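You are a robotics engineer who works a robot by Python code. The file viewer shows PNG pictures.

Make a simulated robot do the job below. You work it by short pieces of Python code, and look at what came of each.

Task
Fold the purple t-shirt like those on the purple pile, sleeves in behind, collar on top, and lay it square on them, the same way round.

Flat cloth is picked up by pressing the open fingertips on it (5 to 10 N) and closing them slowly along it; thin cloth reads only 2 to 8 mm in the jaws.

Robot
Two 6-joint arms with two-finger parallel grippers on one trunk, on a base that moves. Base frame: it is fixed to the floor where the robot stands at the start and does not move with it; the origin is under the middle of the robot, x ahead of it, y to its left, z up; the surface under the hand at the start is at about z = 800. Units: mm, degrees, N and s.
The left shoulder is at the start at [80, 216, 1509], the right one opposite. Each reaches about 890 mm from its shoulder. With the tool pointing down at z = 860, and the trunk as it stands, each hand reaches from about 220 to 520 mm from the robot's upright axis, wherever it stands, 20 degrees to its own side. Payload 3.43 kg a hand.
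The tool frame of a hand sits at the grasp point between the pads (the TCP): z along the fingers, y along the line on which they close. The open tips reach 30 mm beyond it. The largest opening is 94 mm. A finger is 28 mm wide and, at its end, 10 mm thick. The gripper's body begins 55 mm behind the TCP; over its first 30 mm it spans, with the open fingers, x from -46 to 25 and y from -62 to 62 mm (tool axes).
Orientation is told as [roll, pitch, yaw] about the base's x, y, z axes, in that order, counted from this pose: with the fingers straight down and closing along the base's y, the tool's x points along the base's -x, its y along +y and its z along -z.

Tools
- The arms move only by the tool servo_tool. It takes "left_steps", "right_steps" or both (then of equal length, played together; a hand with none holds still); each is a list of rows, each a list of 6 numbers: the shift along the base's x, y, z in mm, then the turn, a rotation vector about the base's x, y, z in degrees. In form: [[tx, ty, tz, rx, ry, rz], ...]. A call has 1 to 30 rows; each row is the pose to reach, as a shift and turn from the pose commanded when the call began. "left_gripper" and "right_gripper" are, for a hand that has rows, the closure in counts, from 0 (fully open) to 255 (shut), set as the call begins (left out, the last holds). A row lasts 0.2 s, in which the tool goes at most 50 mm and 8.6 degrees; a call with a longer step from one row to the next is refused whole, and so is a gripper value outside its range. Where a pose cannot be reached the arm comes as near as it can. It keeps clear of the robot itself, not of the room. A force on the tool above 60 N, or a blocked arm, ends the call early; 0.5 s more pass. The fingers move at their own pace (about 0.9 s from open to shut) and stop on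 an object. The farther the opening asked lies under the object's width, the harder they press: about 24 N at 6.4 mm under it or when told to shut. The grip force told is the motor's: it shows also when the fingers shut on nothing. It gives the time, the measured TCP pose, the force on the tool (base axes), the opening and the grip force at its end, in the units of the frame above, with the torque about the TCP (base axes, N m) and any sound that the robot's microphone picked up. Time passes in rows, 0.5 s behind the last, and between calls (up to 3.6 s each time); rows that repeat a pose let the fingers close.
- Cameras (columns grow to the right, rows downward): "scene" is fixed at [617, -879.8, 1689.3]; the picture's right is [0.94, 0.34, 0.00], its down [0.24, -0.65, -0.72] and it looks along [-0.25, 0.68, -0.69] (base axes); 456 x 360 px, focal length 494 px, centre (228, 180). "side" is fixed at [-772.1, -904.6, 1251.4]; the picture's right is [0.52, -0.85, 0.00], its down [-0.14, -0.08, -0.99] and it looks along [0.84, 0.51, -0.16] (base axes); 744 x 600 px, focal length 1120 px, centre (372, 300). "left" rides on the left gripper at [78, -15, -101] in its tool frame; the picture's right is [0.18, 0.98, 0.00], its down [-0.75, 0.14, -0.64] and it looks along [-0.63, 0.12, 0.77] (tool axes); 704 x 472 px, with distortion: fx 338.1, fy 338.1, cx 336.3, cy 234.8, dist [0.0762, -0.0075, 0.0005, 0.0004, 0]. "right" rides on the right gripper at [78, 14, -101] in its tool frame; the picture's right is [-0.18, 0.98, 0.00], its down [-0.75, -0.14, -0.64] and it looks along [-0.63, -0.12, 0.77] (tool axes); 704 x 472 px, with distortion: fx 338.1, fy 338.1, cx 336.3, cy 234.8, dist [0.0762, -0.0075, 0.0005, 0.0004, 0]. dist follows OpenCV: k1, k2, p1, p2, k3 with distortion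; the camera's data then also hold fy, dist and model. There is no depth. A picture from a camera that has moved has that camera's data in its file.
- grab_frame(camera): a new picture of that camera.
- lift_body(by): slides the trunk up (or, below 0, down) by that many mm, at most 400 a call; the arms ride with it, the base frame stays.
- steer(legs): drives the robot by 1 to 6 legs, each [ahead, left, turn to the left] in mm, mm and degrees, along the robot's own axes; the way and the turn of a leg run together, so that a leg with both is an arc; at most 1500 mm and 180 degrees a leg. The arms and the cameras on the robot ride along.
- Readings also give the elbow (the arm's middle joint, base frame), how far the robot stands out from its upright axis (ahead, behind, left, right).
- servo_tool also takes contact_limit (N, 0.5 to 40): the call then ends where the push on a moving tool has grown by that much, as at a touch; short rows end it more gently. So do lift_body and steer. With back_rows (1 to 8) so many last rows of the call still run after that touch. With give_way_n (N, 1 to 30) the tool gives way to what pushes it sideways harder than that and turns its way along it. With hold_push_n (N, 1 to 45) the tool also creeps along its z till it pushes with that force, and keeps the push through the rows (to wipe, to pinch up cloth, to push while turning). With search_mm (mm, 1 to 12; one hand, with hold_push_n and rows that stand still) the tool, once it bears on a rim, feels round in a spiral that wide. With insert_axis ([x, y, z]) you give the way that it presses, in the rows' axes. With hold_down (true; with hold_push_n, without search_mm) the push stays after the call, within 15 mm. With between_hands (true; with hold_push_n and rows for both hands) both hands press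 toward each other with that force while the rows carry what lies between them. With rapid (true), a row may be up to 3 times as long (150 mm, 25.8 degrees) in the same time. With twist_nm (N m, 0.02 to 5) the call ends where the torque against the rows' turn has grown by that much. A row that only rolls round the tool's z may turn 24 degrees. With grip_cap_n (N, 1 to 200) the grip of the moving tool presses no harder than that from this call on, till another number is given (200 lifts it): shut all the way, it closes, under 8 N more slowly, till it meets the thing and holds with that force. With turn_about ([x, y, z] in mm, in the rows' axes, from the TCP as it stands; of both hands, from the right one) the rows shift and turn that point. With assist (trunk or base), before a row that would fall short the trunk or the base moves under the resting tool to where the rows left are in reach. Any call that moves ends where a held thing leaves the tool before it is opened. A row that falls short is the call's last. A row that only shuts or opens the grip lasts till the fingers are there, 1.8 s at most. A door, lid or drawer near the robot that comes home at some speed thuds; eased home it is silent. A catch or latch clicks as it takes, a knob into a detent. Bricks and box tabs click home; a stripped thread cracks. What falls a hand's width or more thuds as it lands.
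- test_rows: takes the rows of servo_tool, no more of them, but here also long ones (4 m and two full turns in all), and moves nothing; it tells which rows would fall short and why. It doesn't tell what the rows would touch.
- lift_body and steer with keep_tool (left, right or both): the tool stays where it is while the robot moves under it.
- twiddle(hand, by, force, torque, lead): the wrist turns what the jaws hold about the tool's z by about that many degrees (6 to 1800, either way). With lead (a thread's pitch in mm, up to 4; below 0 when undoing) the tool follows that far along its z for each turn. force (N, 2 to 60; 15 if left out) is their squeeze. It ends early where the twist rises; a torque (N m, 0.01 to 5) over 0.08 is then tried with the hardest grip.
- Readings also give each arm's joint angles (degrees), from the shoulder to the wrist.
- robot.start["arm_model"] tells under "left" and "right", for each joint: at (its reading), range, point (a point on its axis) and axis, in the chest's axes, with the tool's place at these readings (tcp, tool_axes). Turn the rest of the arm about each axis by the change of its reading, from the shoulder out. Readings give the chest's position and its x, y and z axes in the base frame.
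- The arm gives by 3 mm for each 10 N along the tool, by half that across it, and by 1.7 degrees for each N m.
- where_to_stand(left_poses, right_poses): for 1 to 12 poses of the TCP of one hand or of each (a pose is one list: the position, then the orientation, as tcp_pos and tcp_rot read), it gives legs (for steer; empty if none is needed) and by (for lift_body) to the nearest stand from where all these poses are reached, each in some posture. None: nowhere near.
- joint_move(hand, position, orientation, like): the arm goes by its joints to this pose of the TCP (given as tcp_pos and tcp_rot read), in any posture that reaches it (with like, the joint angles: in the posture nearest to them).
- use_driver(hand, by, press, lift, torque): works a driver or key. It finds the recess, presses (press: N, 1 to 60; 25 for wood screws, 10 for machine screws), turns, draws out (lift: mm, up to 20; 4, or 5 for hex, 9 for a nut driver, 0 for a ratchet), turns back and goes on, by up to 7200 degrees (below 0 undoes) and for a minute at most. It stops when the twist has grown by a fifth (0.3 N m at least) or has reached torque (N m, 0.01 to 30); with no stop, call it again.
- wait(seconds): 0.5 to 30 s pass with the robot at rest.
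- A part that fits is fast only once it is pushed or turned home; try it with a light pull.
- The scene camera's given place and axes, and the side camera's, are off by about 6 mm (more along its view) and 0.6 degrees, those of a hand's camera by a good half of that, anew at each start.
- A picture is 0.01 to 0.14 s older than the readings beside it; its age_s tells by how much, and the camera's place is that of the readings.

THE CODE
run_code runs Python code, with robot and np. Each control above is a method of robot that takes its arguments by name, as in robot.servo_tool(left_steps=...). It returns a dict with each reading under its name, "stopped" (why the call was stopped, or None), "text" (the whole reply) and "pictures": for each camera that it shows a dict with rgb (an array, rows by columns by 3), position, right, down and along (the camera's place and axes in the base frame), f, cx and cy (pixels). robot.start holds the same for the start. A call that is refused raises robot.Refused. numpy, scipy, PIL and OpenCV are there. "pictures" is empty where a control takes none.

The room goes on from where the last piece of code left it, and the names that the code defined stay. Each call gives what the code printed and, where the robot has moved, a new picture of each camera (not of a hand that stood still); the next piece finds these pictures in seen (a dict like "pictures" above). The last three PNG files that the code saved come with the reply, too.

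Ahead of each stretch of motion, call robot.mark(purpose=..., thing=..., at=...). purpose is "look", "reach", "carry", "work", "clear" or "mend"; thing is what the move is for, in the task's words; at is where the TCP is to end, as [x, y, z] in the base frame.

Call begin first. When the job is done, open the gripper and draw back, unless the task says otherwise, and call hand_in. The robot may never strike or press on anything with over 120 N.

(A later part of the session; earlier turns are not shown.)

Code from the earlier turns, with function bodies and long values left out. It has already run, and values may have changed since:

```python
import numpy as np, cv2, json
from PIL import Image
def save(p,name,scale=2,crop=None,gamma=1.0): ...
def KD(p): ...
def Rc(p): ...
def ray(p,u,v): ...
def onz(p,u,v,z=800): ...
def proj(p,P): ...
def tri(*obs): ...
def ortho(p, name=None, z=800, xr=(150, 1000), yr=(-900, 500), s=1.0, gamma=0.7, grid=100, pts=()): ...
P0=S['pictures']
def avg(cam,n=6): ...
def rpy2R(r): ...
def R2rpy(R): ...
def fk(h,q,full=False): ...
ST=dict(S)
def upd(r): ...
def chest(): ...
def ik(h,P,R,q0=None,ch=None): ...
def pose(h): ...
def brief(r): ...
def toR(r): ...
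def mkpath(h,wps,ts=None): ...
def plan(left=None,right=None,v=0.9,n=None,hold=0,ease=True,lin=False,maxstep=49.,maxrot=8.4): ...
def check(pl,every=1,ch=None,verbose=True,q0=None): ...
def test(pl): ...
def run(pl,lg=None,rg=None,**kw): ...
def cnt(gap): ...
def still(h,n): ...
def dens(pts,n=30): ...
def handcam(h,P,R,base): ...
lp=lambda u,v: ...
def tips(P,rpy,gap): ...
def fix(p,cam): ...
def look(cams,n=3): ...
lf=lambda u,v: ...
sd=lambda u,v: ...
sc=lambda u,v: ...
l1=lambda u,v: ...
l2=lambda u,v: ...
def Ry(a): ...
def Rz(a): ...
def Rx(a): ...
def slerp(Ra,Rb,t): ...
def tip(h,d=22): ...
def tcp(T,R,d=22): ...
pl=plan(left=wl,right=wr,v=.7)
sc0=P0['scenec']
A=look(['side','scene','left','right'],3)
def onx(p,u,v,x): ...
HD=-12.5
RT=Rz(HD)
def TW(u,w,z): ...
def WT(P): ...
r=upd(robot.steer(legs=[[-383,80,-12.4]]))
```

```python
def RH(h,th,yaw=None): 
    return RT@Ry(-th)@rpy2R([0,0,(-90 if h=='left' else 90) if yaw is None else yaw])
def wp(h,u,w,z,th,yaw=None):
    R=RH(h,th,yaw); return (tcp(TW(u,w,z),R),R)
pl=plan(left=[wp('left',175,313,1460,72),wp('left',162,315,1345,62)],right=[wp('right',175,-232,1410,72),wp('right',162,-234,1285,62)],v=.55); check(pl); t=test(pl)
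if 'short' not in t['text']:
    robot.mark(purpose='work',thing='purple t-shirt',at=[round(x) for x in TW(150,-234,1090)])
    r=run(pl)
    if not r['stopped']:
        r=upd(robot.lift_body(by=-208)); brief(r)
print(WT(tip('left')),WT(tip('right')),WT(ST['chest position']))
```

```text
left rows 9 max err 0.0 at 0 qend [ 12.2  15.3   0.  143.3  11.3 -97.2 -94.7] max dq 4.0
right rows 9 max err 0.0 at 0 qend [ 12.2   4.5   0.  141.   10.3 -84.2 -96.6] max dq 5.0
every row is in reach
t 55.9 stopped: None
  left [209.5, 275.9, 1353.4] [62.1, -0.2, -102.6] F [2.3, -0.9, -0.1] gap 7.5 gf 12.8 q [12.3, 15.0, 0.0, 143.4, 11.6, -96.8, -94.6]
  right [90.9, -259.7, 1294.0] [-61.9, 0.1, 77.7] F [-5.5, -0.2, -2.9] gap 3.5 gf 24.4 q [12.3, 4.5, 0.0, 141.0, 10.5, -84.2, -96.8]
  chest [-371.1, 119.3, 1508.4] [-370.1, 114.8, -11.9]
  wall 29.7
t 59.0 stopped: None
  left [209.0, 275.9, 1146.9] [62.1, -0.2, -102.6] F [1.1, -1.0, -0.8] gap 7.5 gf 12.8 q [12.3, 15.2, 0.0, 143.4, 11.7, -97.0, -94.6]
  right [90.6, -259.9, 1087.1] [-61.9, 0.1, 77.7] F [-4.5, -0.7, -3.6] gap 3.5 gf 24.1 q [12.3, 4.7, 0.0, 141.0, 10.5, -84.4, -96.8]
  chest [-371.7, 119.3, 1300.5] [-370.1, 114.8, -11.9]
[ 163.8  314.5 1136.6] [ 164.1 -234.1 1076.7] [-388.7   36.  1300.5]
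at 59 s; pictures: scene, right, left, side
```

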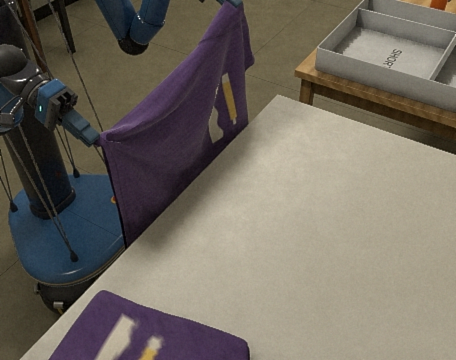

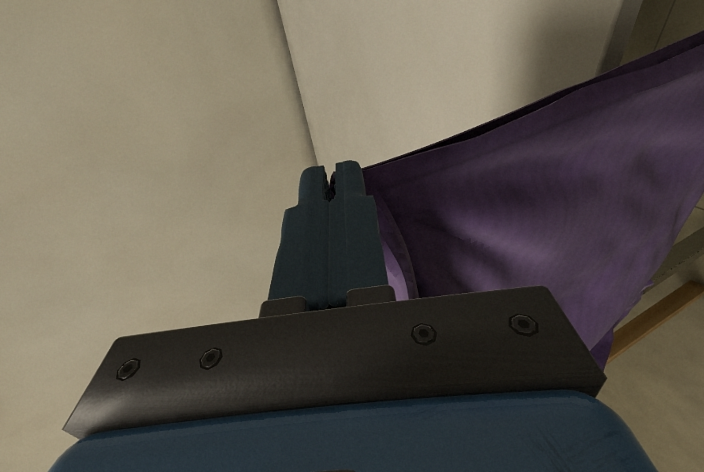

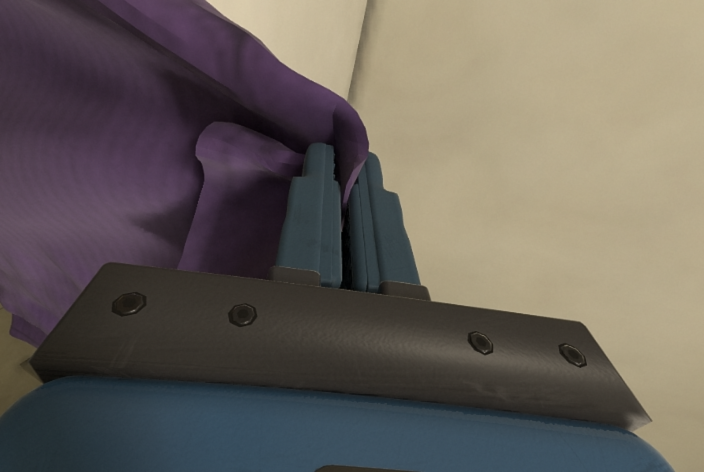

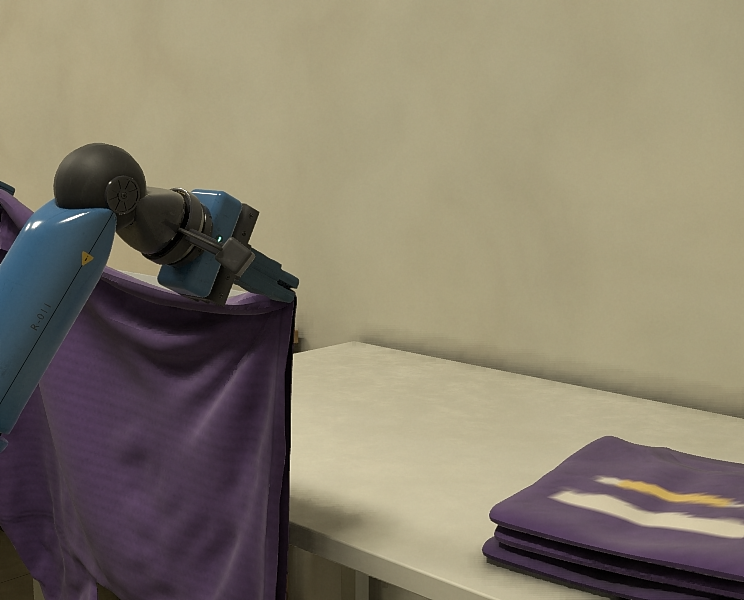

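```python
robot.mark(purpose='work',thing='purple t-shirt',at=[round(x) for x in TW(525,-234,1087)])
r=upd(robot.steer(legs=[[380,-4,-0.4]])); brief(r)
print(WT(tip('left')),WT(tip('right')),WT(ST['chest position']))
```

```text
t 63.0 stopped: None
  left [578.1, 193.8, 1146.7] [62.1, -0.2, -102.6] F [2.4, -0.8, -2.6] gap 7.5 gf 13.2 q [12.3, 15.2, 0.0, 143.3, 11.6, -97.0, -94.6]
  right [459.5, -342.0, 1086.8] [-61.9, 0.1, 77.7] F [-4.5, 0.3, -3.1] gap 3.5 gf 24.1 q [12.3, 4.6, 0.0, 140.9, 10.5, -84.2, -96.8]
  chest [-2.8, 37.3, 1300.5] [1.3, 36.8, -12.0]
[ 541.9  314.3 1136.4] [ 542.  -234.4 1076.4] [ -10.8   35.8 1300.5]
at 63 s; pictures: scene, right, left, side
```

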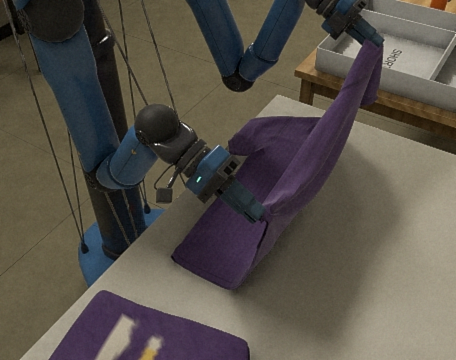

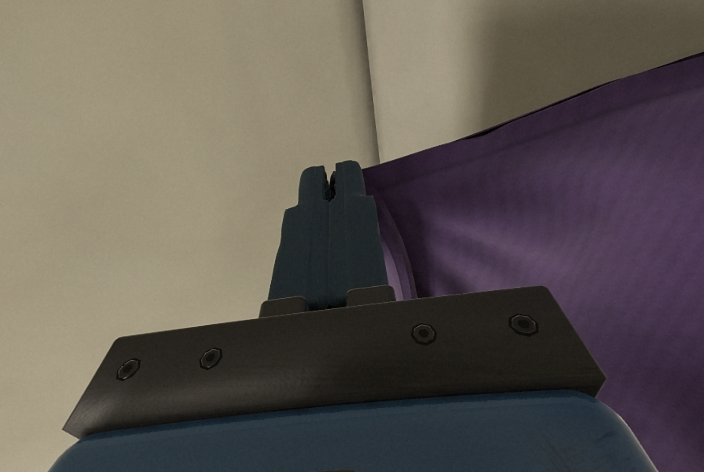

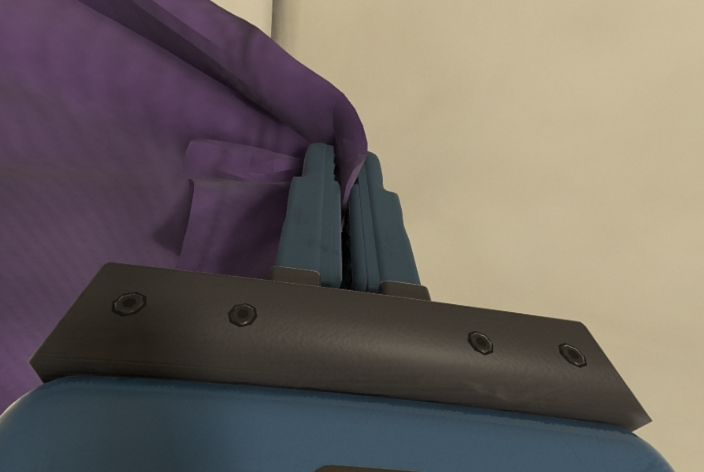

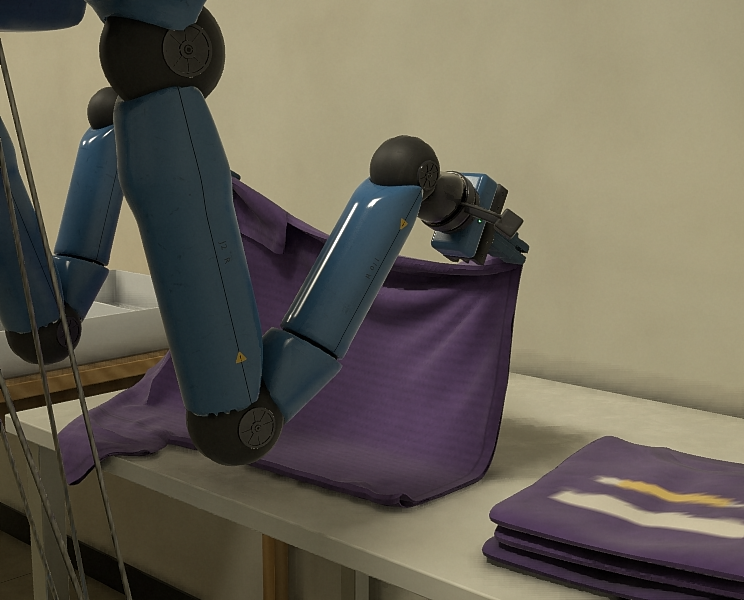

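```python
def orthoT(p,name=None,z=803,ur=(150,1000),wr=(-500,500),s=1.2,gamma=.6,grid=50,pts=(),Rm=None):
    Rm=RT if Rm is None else Rm
    q=dict(p); q['position']=Rm.T@p['position']
    for k in('right','down','along'): q[k]=Rm.T@p[k]
    return ortho(q,name,z,ur,wr,s,gamma,grid,pts)
A=look(['scene','side'],3)
orthoT(A['scene'],'a.png',grid=100)
pr=P0['right']
for n,uv in dict(nl=(103,22),fl=(244,297),fr=(50,318),r1=(1,285),neckr=(113,321),yl=(152,213),yr=(1,228),wl=(112,124),nearedge=(1,14)).items(): print(n,onz(pr,*uv,862))
ortho(pr,'b.png',z=862,xr=(150,600),yr=(-800,-380),s=2.2,grid=50)
ortho(P0['sidec'],'c.png',z=862,xr=(130,600),yr=(-800,-380),s=2.2,grid=50)
```

```text
nl [ 197.1 -444.6  862. ]
fl [ 500.3 -456.5  862. ]
fr [ 489.3 -715.2  862. ]
r1 [ 421.5 -723.3  862. ]
neckr [ 512.3 -643.8  862. ]
yl [ 354.9 -500.9  862. ]
yr [ 346. -657.  862.]
wl [ 263.5 -483.6  862. ]
nearedge [ 183.5 -508.1  862. ]
at 64 s; pictures: a.png, b.png, c.png
```

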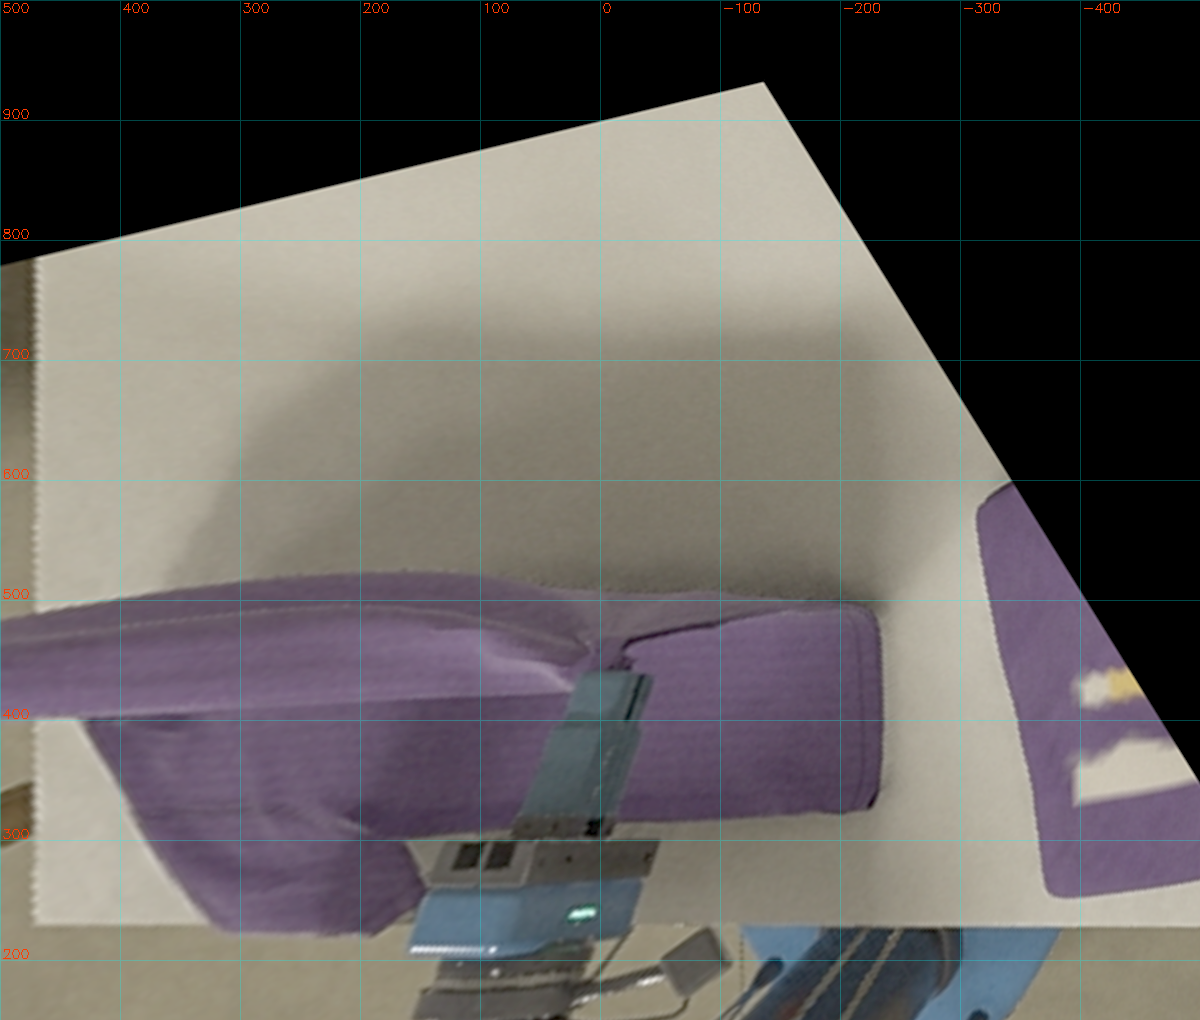

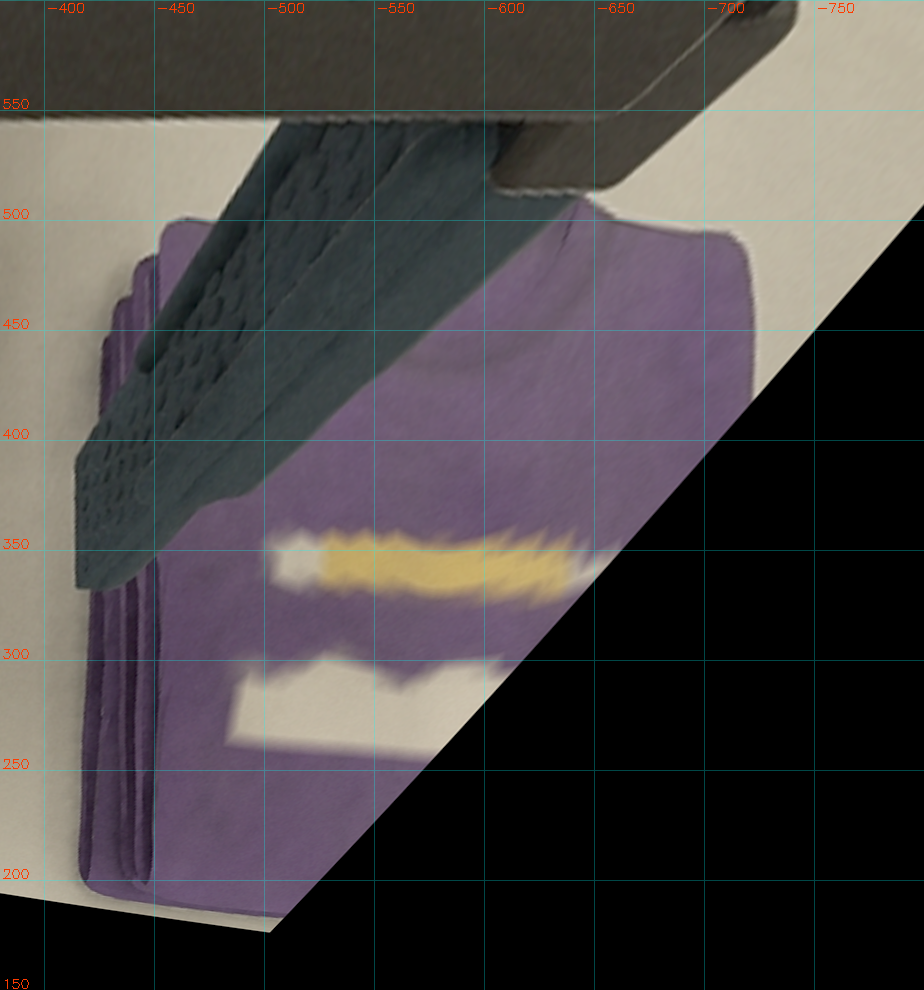

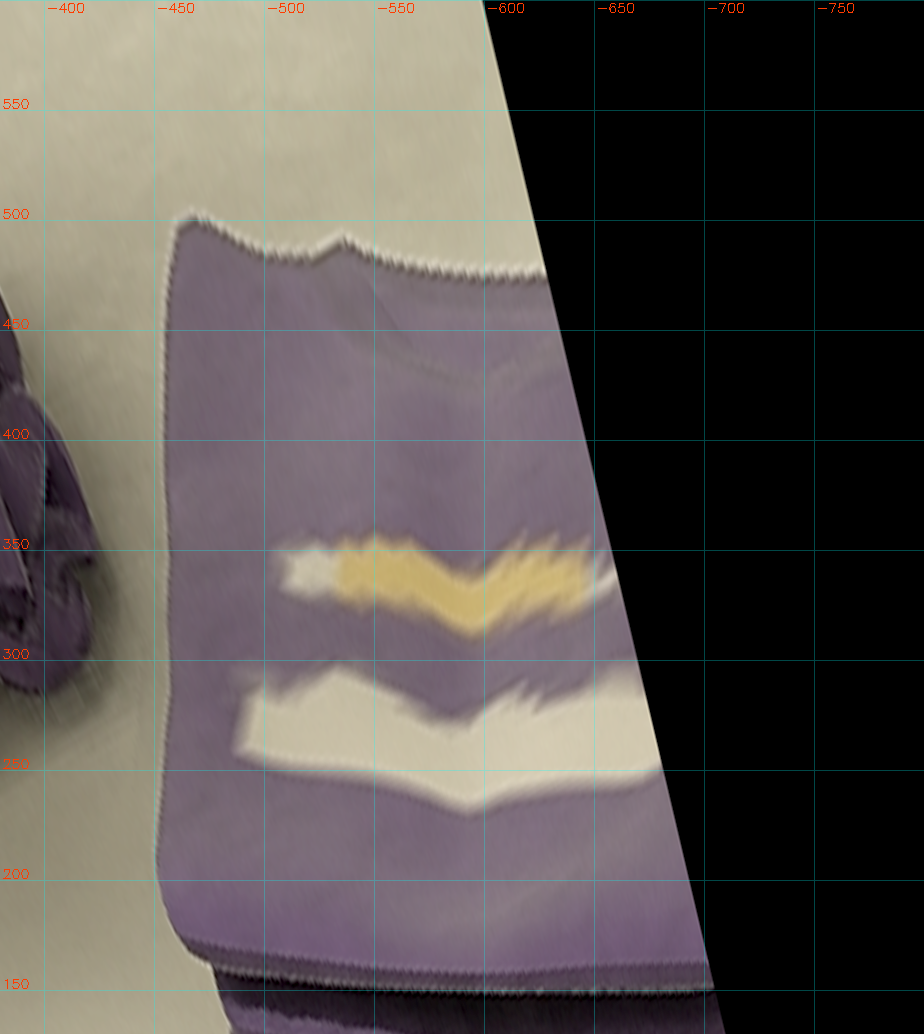

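```python
pl=plan(left=[wp('left',660,315,1045,58),wp('left',770,315,935,54),wp('left',838,314,858,50)],right=[wp('right',635,-235,1000,58),wp('right',730,-236,910,54),wp('right',785,-238,850,50)],v=.55); check(pl); t=test(pl)
if 'short' not in t['text']:
    robot.mark(purpose='work',thing='purple t-shirt',at=[round(x) for x in TW(768,-238,864)])
    r=run(pl)
A=look(['scene','side'],3)
orthoT(A['scene'],'a.png',grid=100)
```

```text
left rows 16 max err 0.0 at 0 qend [   5.3   46.9    0.    35.9    8.3  -33.3 -100.7] max dq 12.0
right rows 16 max err 0.0 at 0 qend [  6.8  32.1   0.   61.4   6.9 -43.9 -99. ] max dq 7.0
every row is in reach
t 68.1 stopped: None
  left [870.7, 128.8, 871.4] [50.2, 0.0, -102.6] F [-0.1, 0.3, -0.2] gap 7.5 gf 12.4 q [5.4, 46.7, 0.0, 36.1, 8.6, -33.1, -101.0]
  right [699.0, -398.6, 864.3] [-50.0, 0.1, 77.7] F [-4.8, -0.8, 0.0] gap 3.5 gf 24.7 q [6.8, 31.9, 0.0, 61.8, 7.0, -44.1, -99.2]
  chest [-1.6, 37.1, 1300.5] [1.6, 36.8, -12.0]
  wall 91.2
at 68 s; pictures: scene, right, left, side, a.png
```

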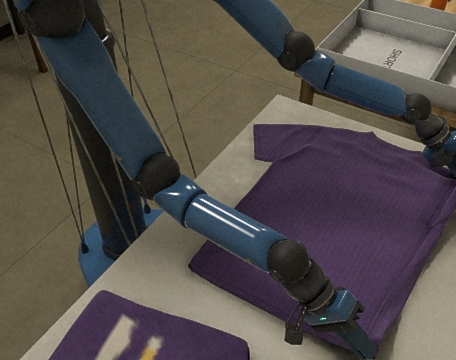

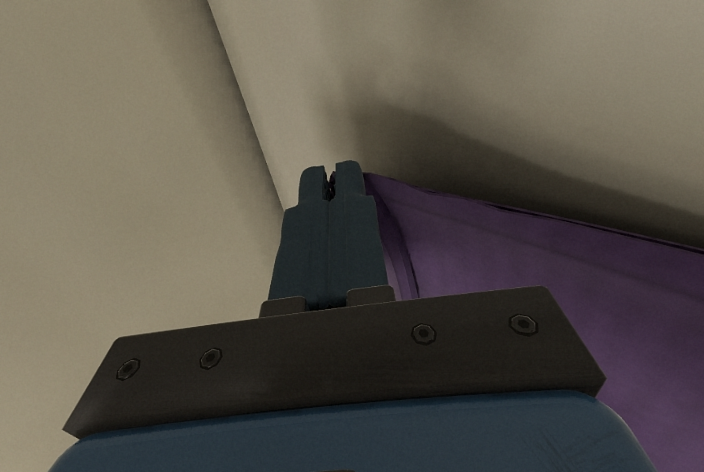

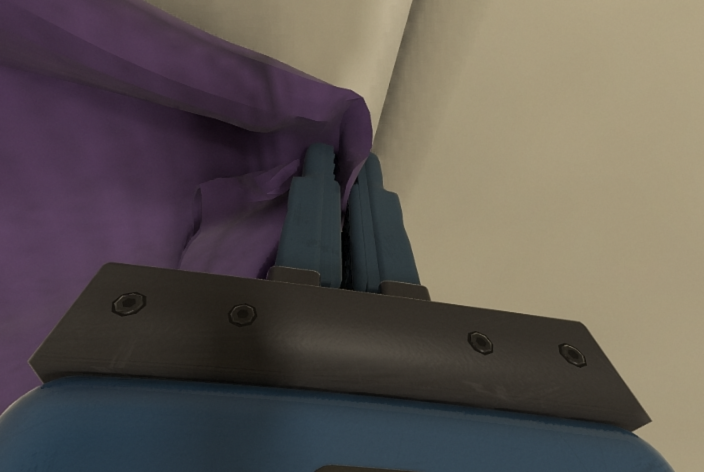

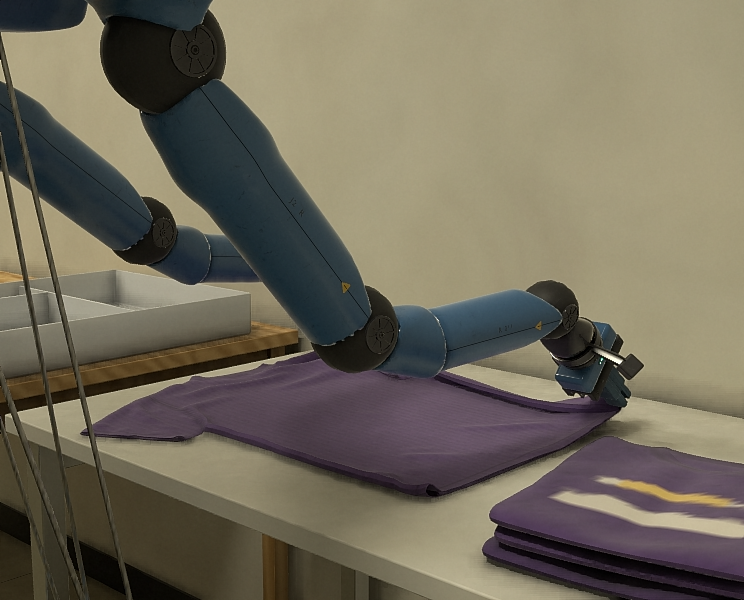

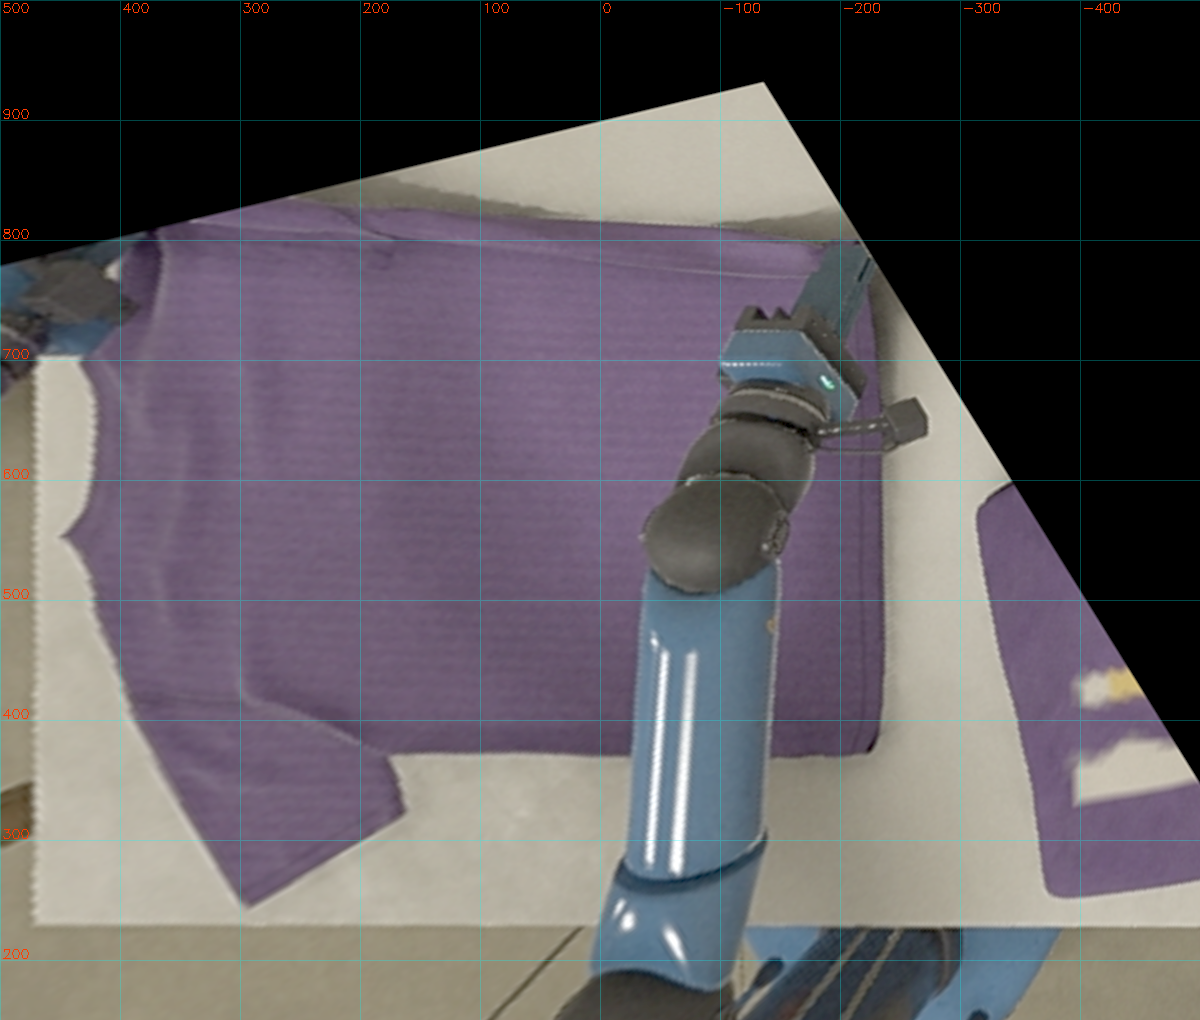

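```python
A=look(['scene','side','left','right'],4)
save(A['scene'],'a.png',4,crop=(180,110,456,360),gamma=.5)
save(A['side'],'b.png',4,crop=(330,290,660,450),gamma=.5)
im=np.vstack([A['left']['rgb'][40:300,0:450],A['right']['rgb'][100:360,254:704]]); save(im,'c.png',2.4,gamma=.5)
def onu(p,u,v,U):
    d=WT(ray(p,u,v)); o=WT(p['position']); return o+d*(U-o[0])/d[0]
print(onu(A['scene'],225,73,172),onu(A['scene'],235,124,185))
```

```text
[172.  252.7 975.7] [185.  287.1 784.7]
at 68 s; pictures: a.png, b.png, c.png
```

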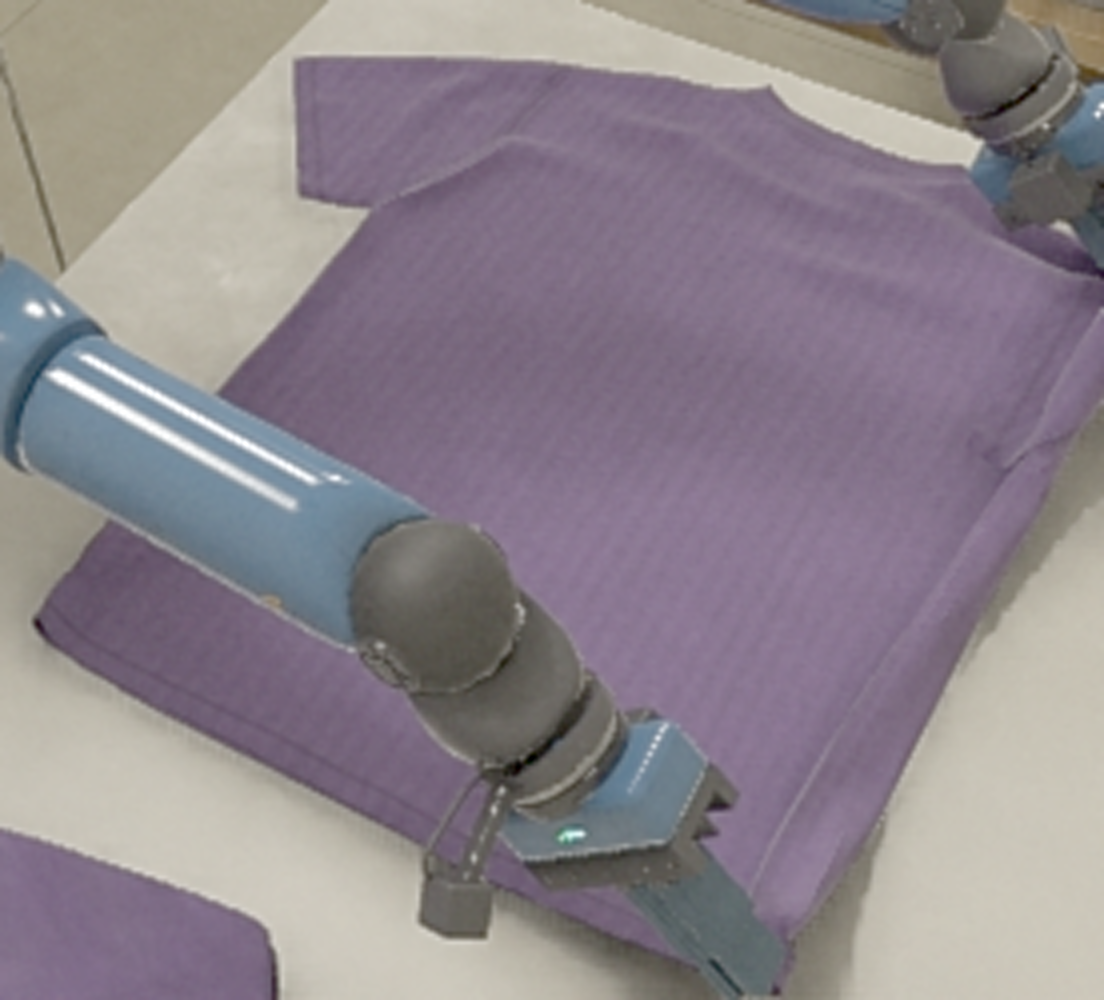

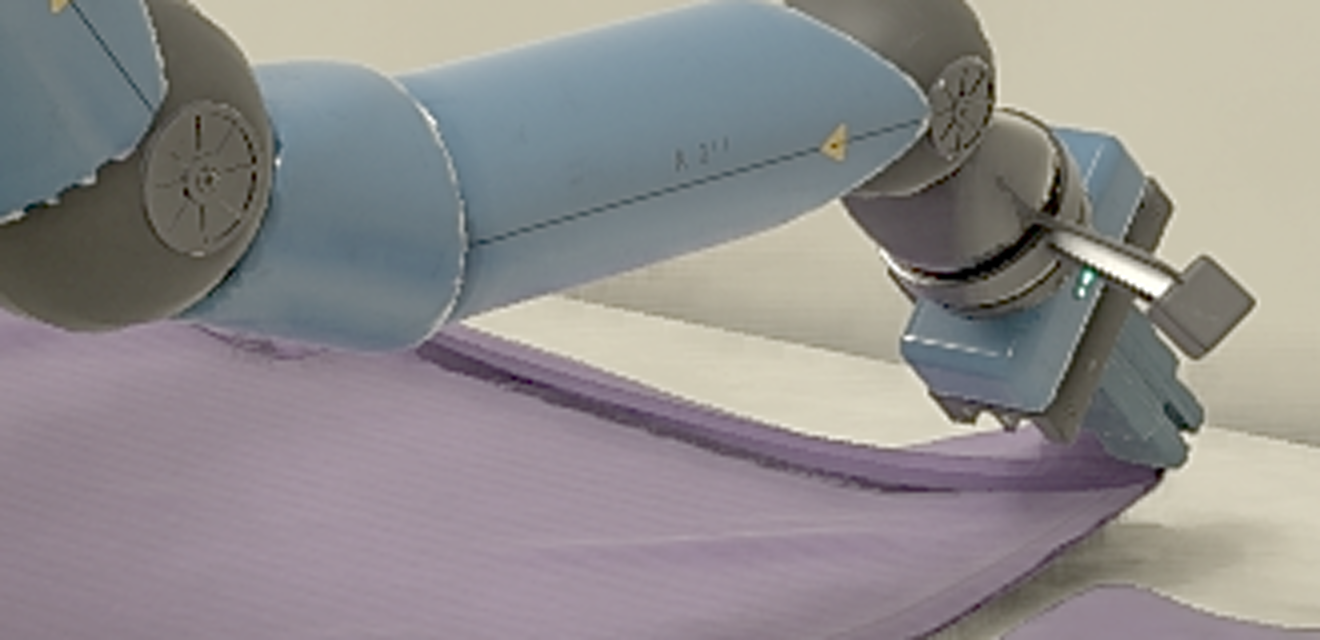

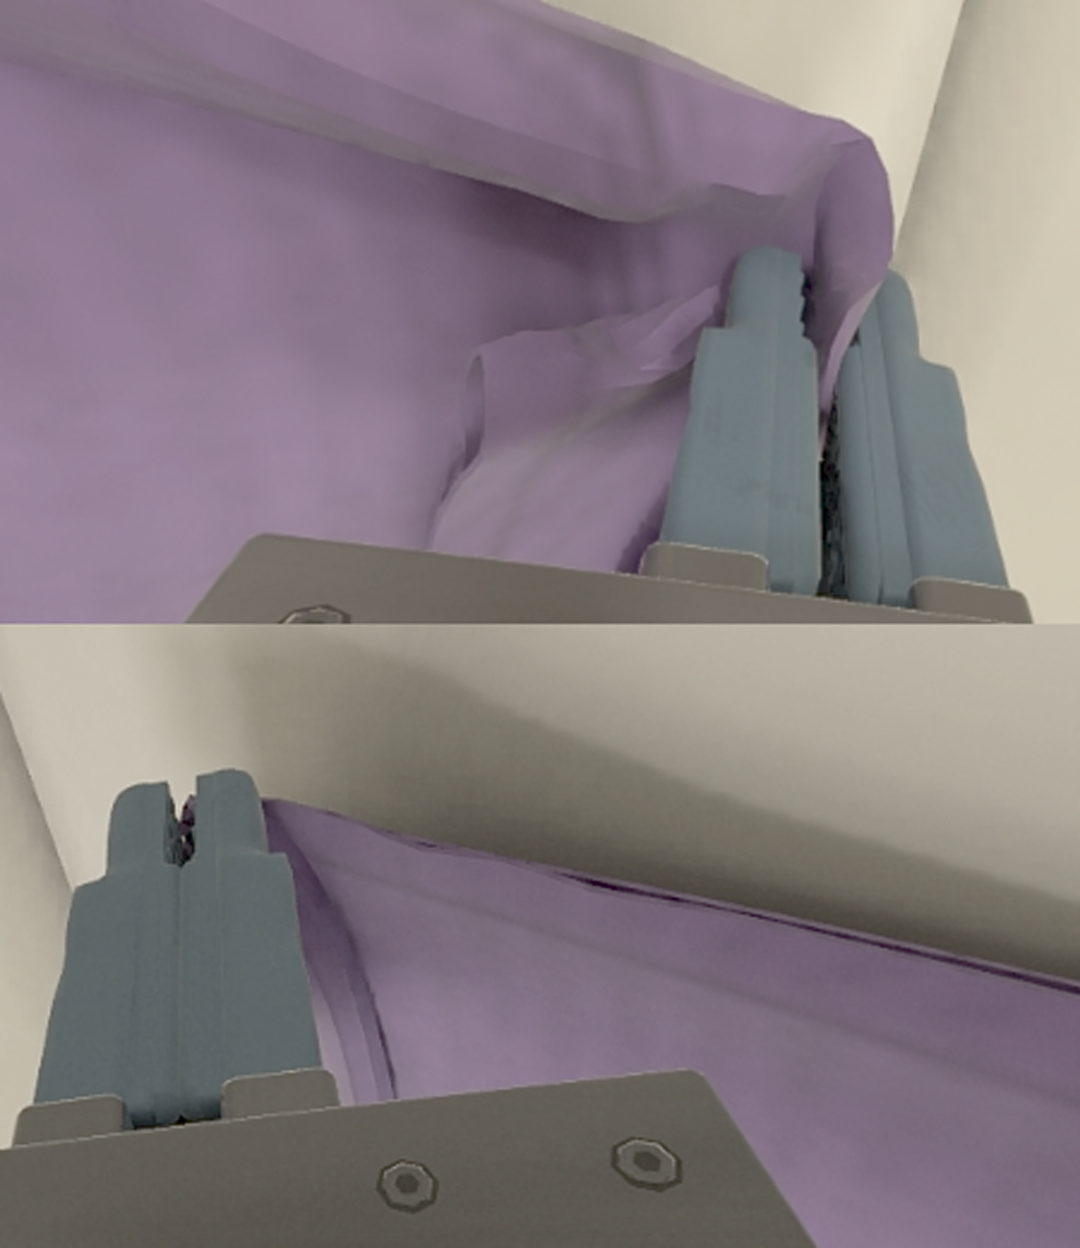

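```python
pl=plan(left=[wp('left',840,314,860,50),wp('left',862,314,905,50),wp('left',850,316,960,46),wp('left',770,310,1010,35,-40)],right=[wp('right',788,-238,852,50),wp('right',820,-238,895,48),wp('right',820,-240,950,42),wp('right',750,-240,1000,30,40)],v=.6)
for k in pl: pl[k]=[[0,0,0,0,0,0]]*3+pl[k]
check(pl); t=test(pl)
if 'short' not in t['text']:
    robot.mark(purpose='clear',thing='purple t-shirt',at=[round(x) for x in TW(740,-240,1020)])
    r=run(pl,lg=cnt(50),rg=cnt(50))
A=look(['scene','side'],3)
orthoT(A['scene'],'a.png',grid=100)
```

```text
left rows 18 max err 0.0 at 0 qend [  5.2  44.7   0.   75.3   3.3 -85.2 -45. ] max dq 11.0
right rows 18 max err 0.0 at 0 qend [  6.8  43.6   0.   77.6   3.1 -91.4 -45.3] max dq 9.0
every row is in reach
t 72.9 stopped: None
  left [807.1, 138.5, 1028.1] [23.9, -25.9, -57.9] F [1.9, -0.7, -2.1] gap 50.5 gf 0.1 q [5.2, 45.0, 0.0, 75.0, 3.3, -85.5, -44.9]
  right [670.1, -394.4, 1018.0] [-20.2, -22.6, 31.3] F [-2.2, -0.7, -1.7] gap 50.5 gf 0.1 q [6.7, 43.6, 0.0, 77.5, 3.0, -91.3, -45.0]
  chest [-1.5, 36.9, 1300.5] [1.6, 36.8, -12.0]
  wall 22.5
at 73 s; pictures: scene, right, left, side, a.png
```

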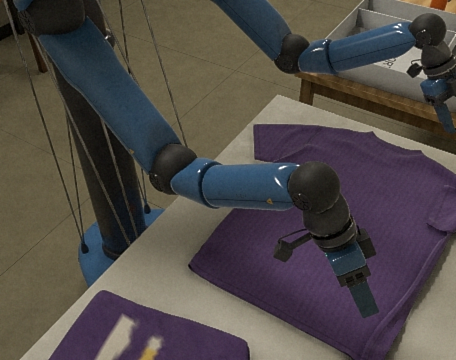

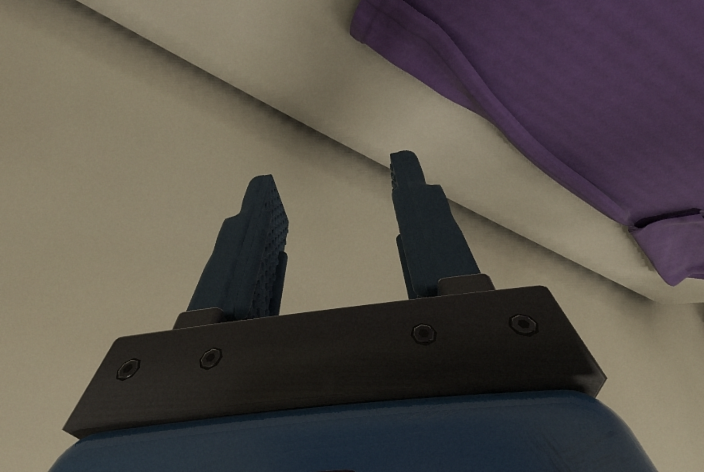

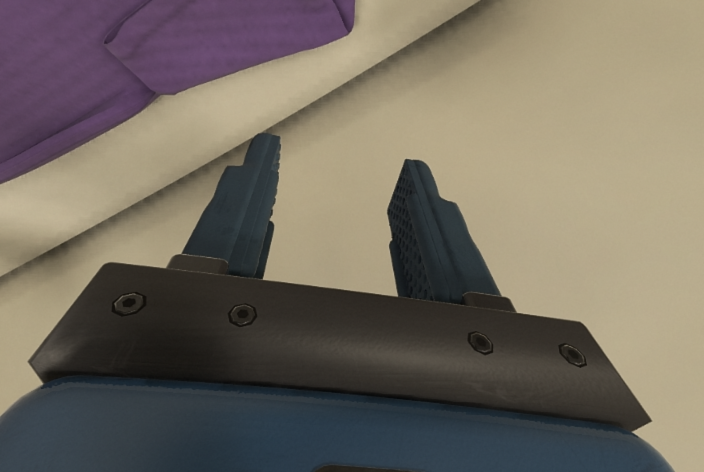

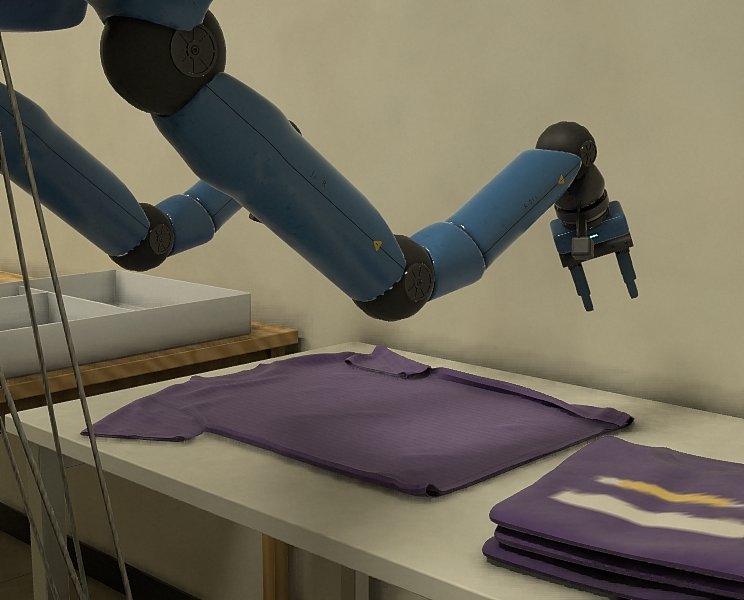

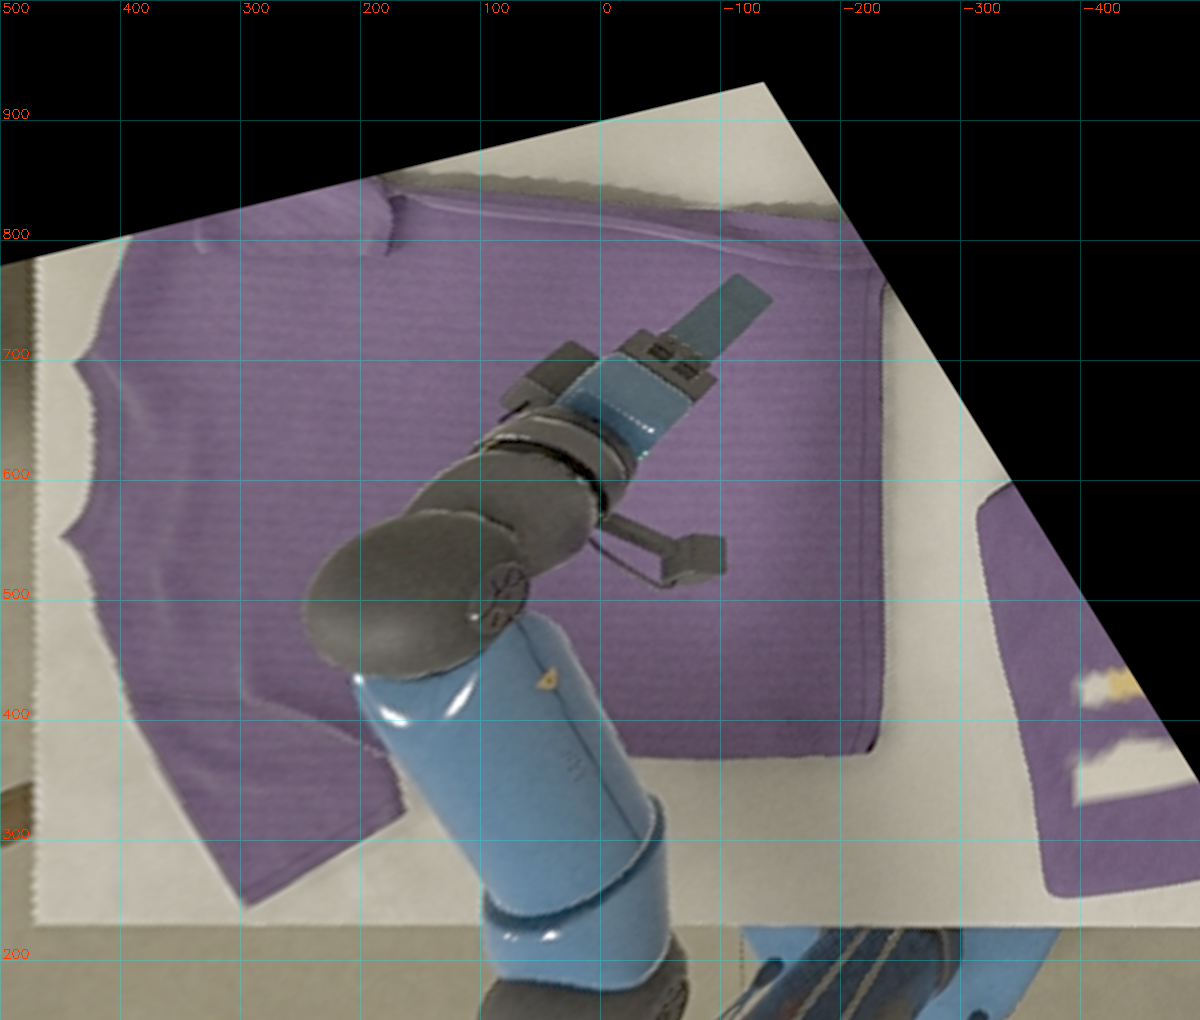

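```python
A=look(['scene','side','left','right'],4)
a=orthoT(A['left'],None,z=812,ur=(700,1000),wr=(0,480),s=2.6,grid=50,gamma=.55)
Image.fromarray(a).save('a.png')
b=orthoT(A['right'],None,z=812,ur=(620,1000),wr=(-300,380),s=2,grid=50,gamma=.5)
Image.fromarray(b).save('b.png')
save(A['side'],'c.png',4,crop=(320,325,660,450),gamma=.5)
```

```text
at 73 s; pictures: a.png, b.png, c.png
```

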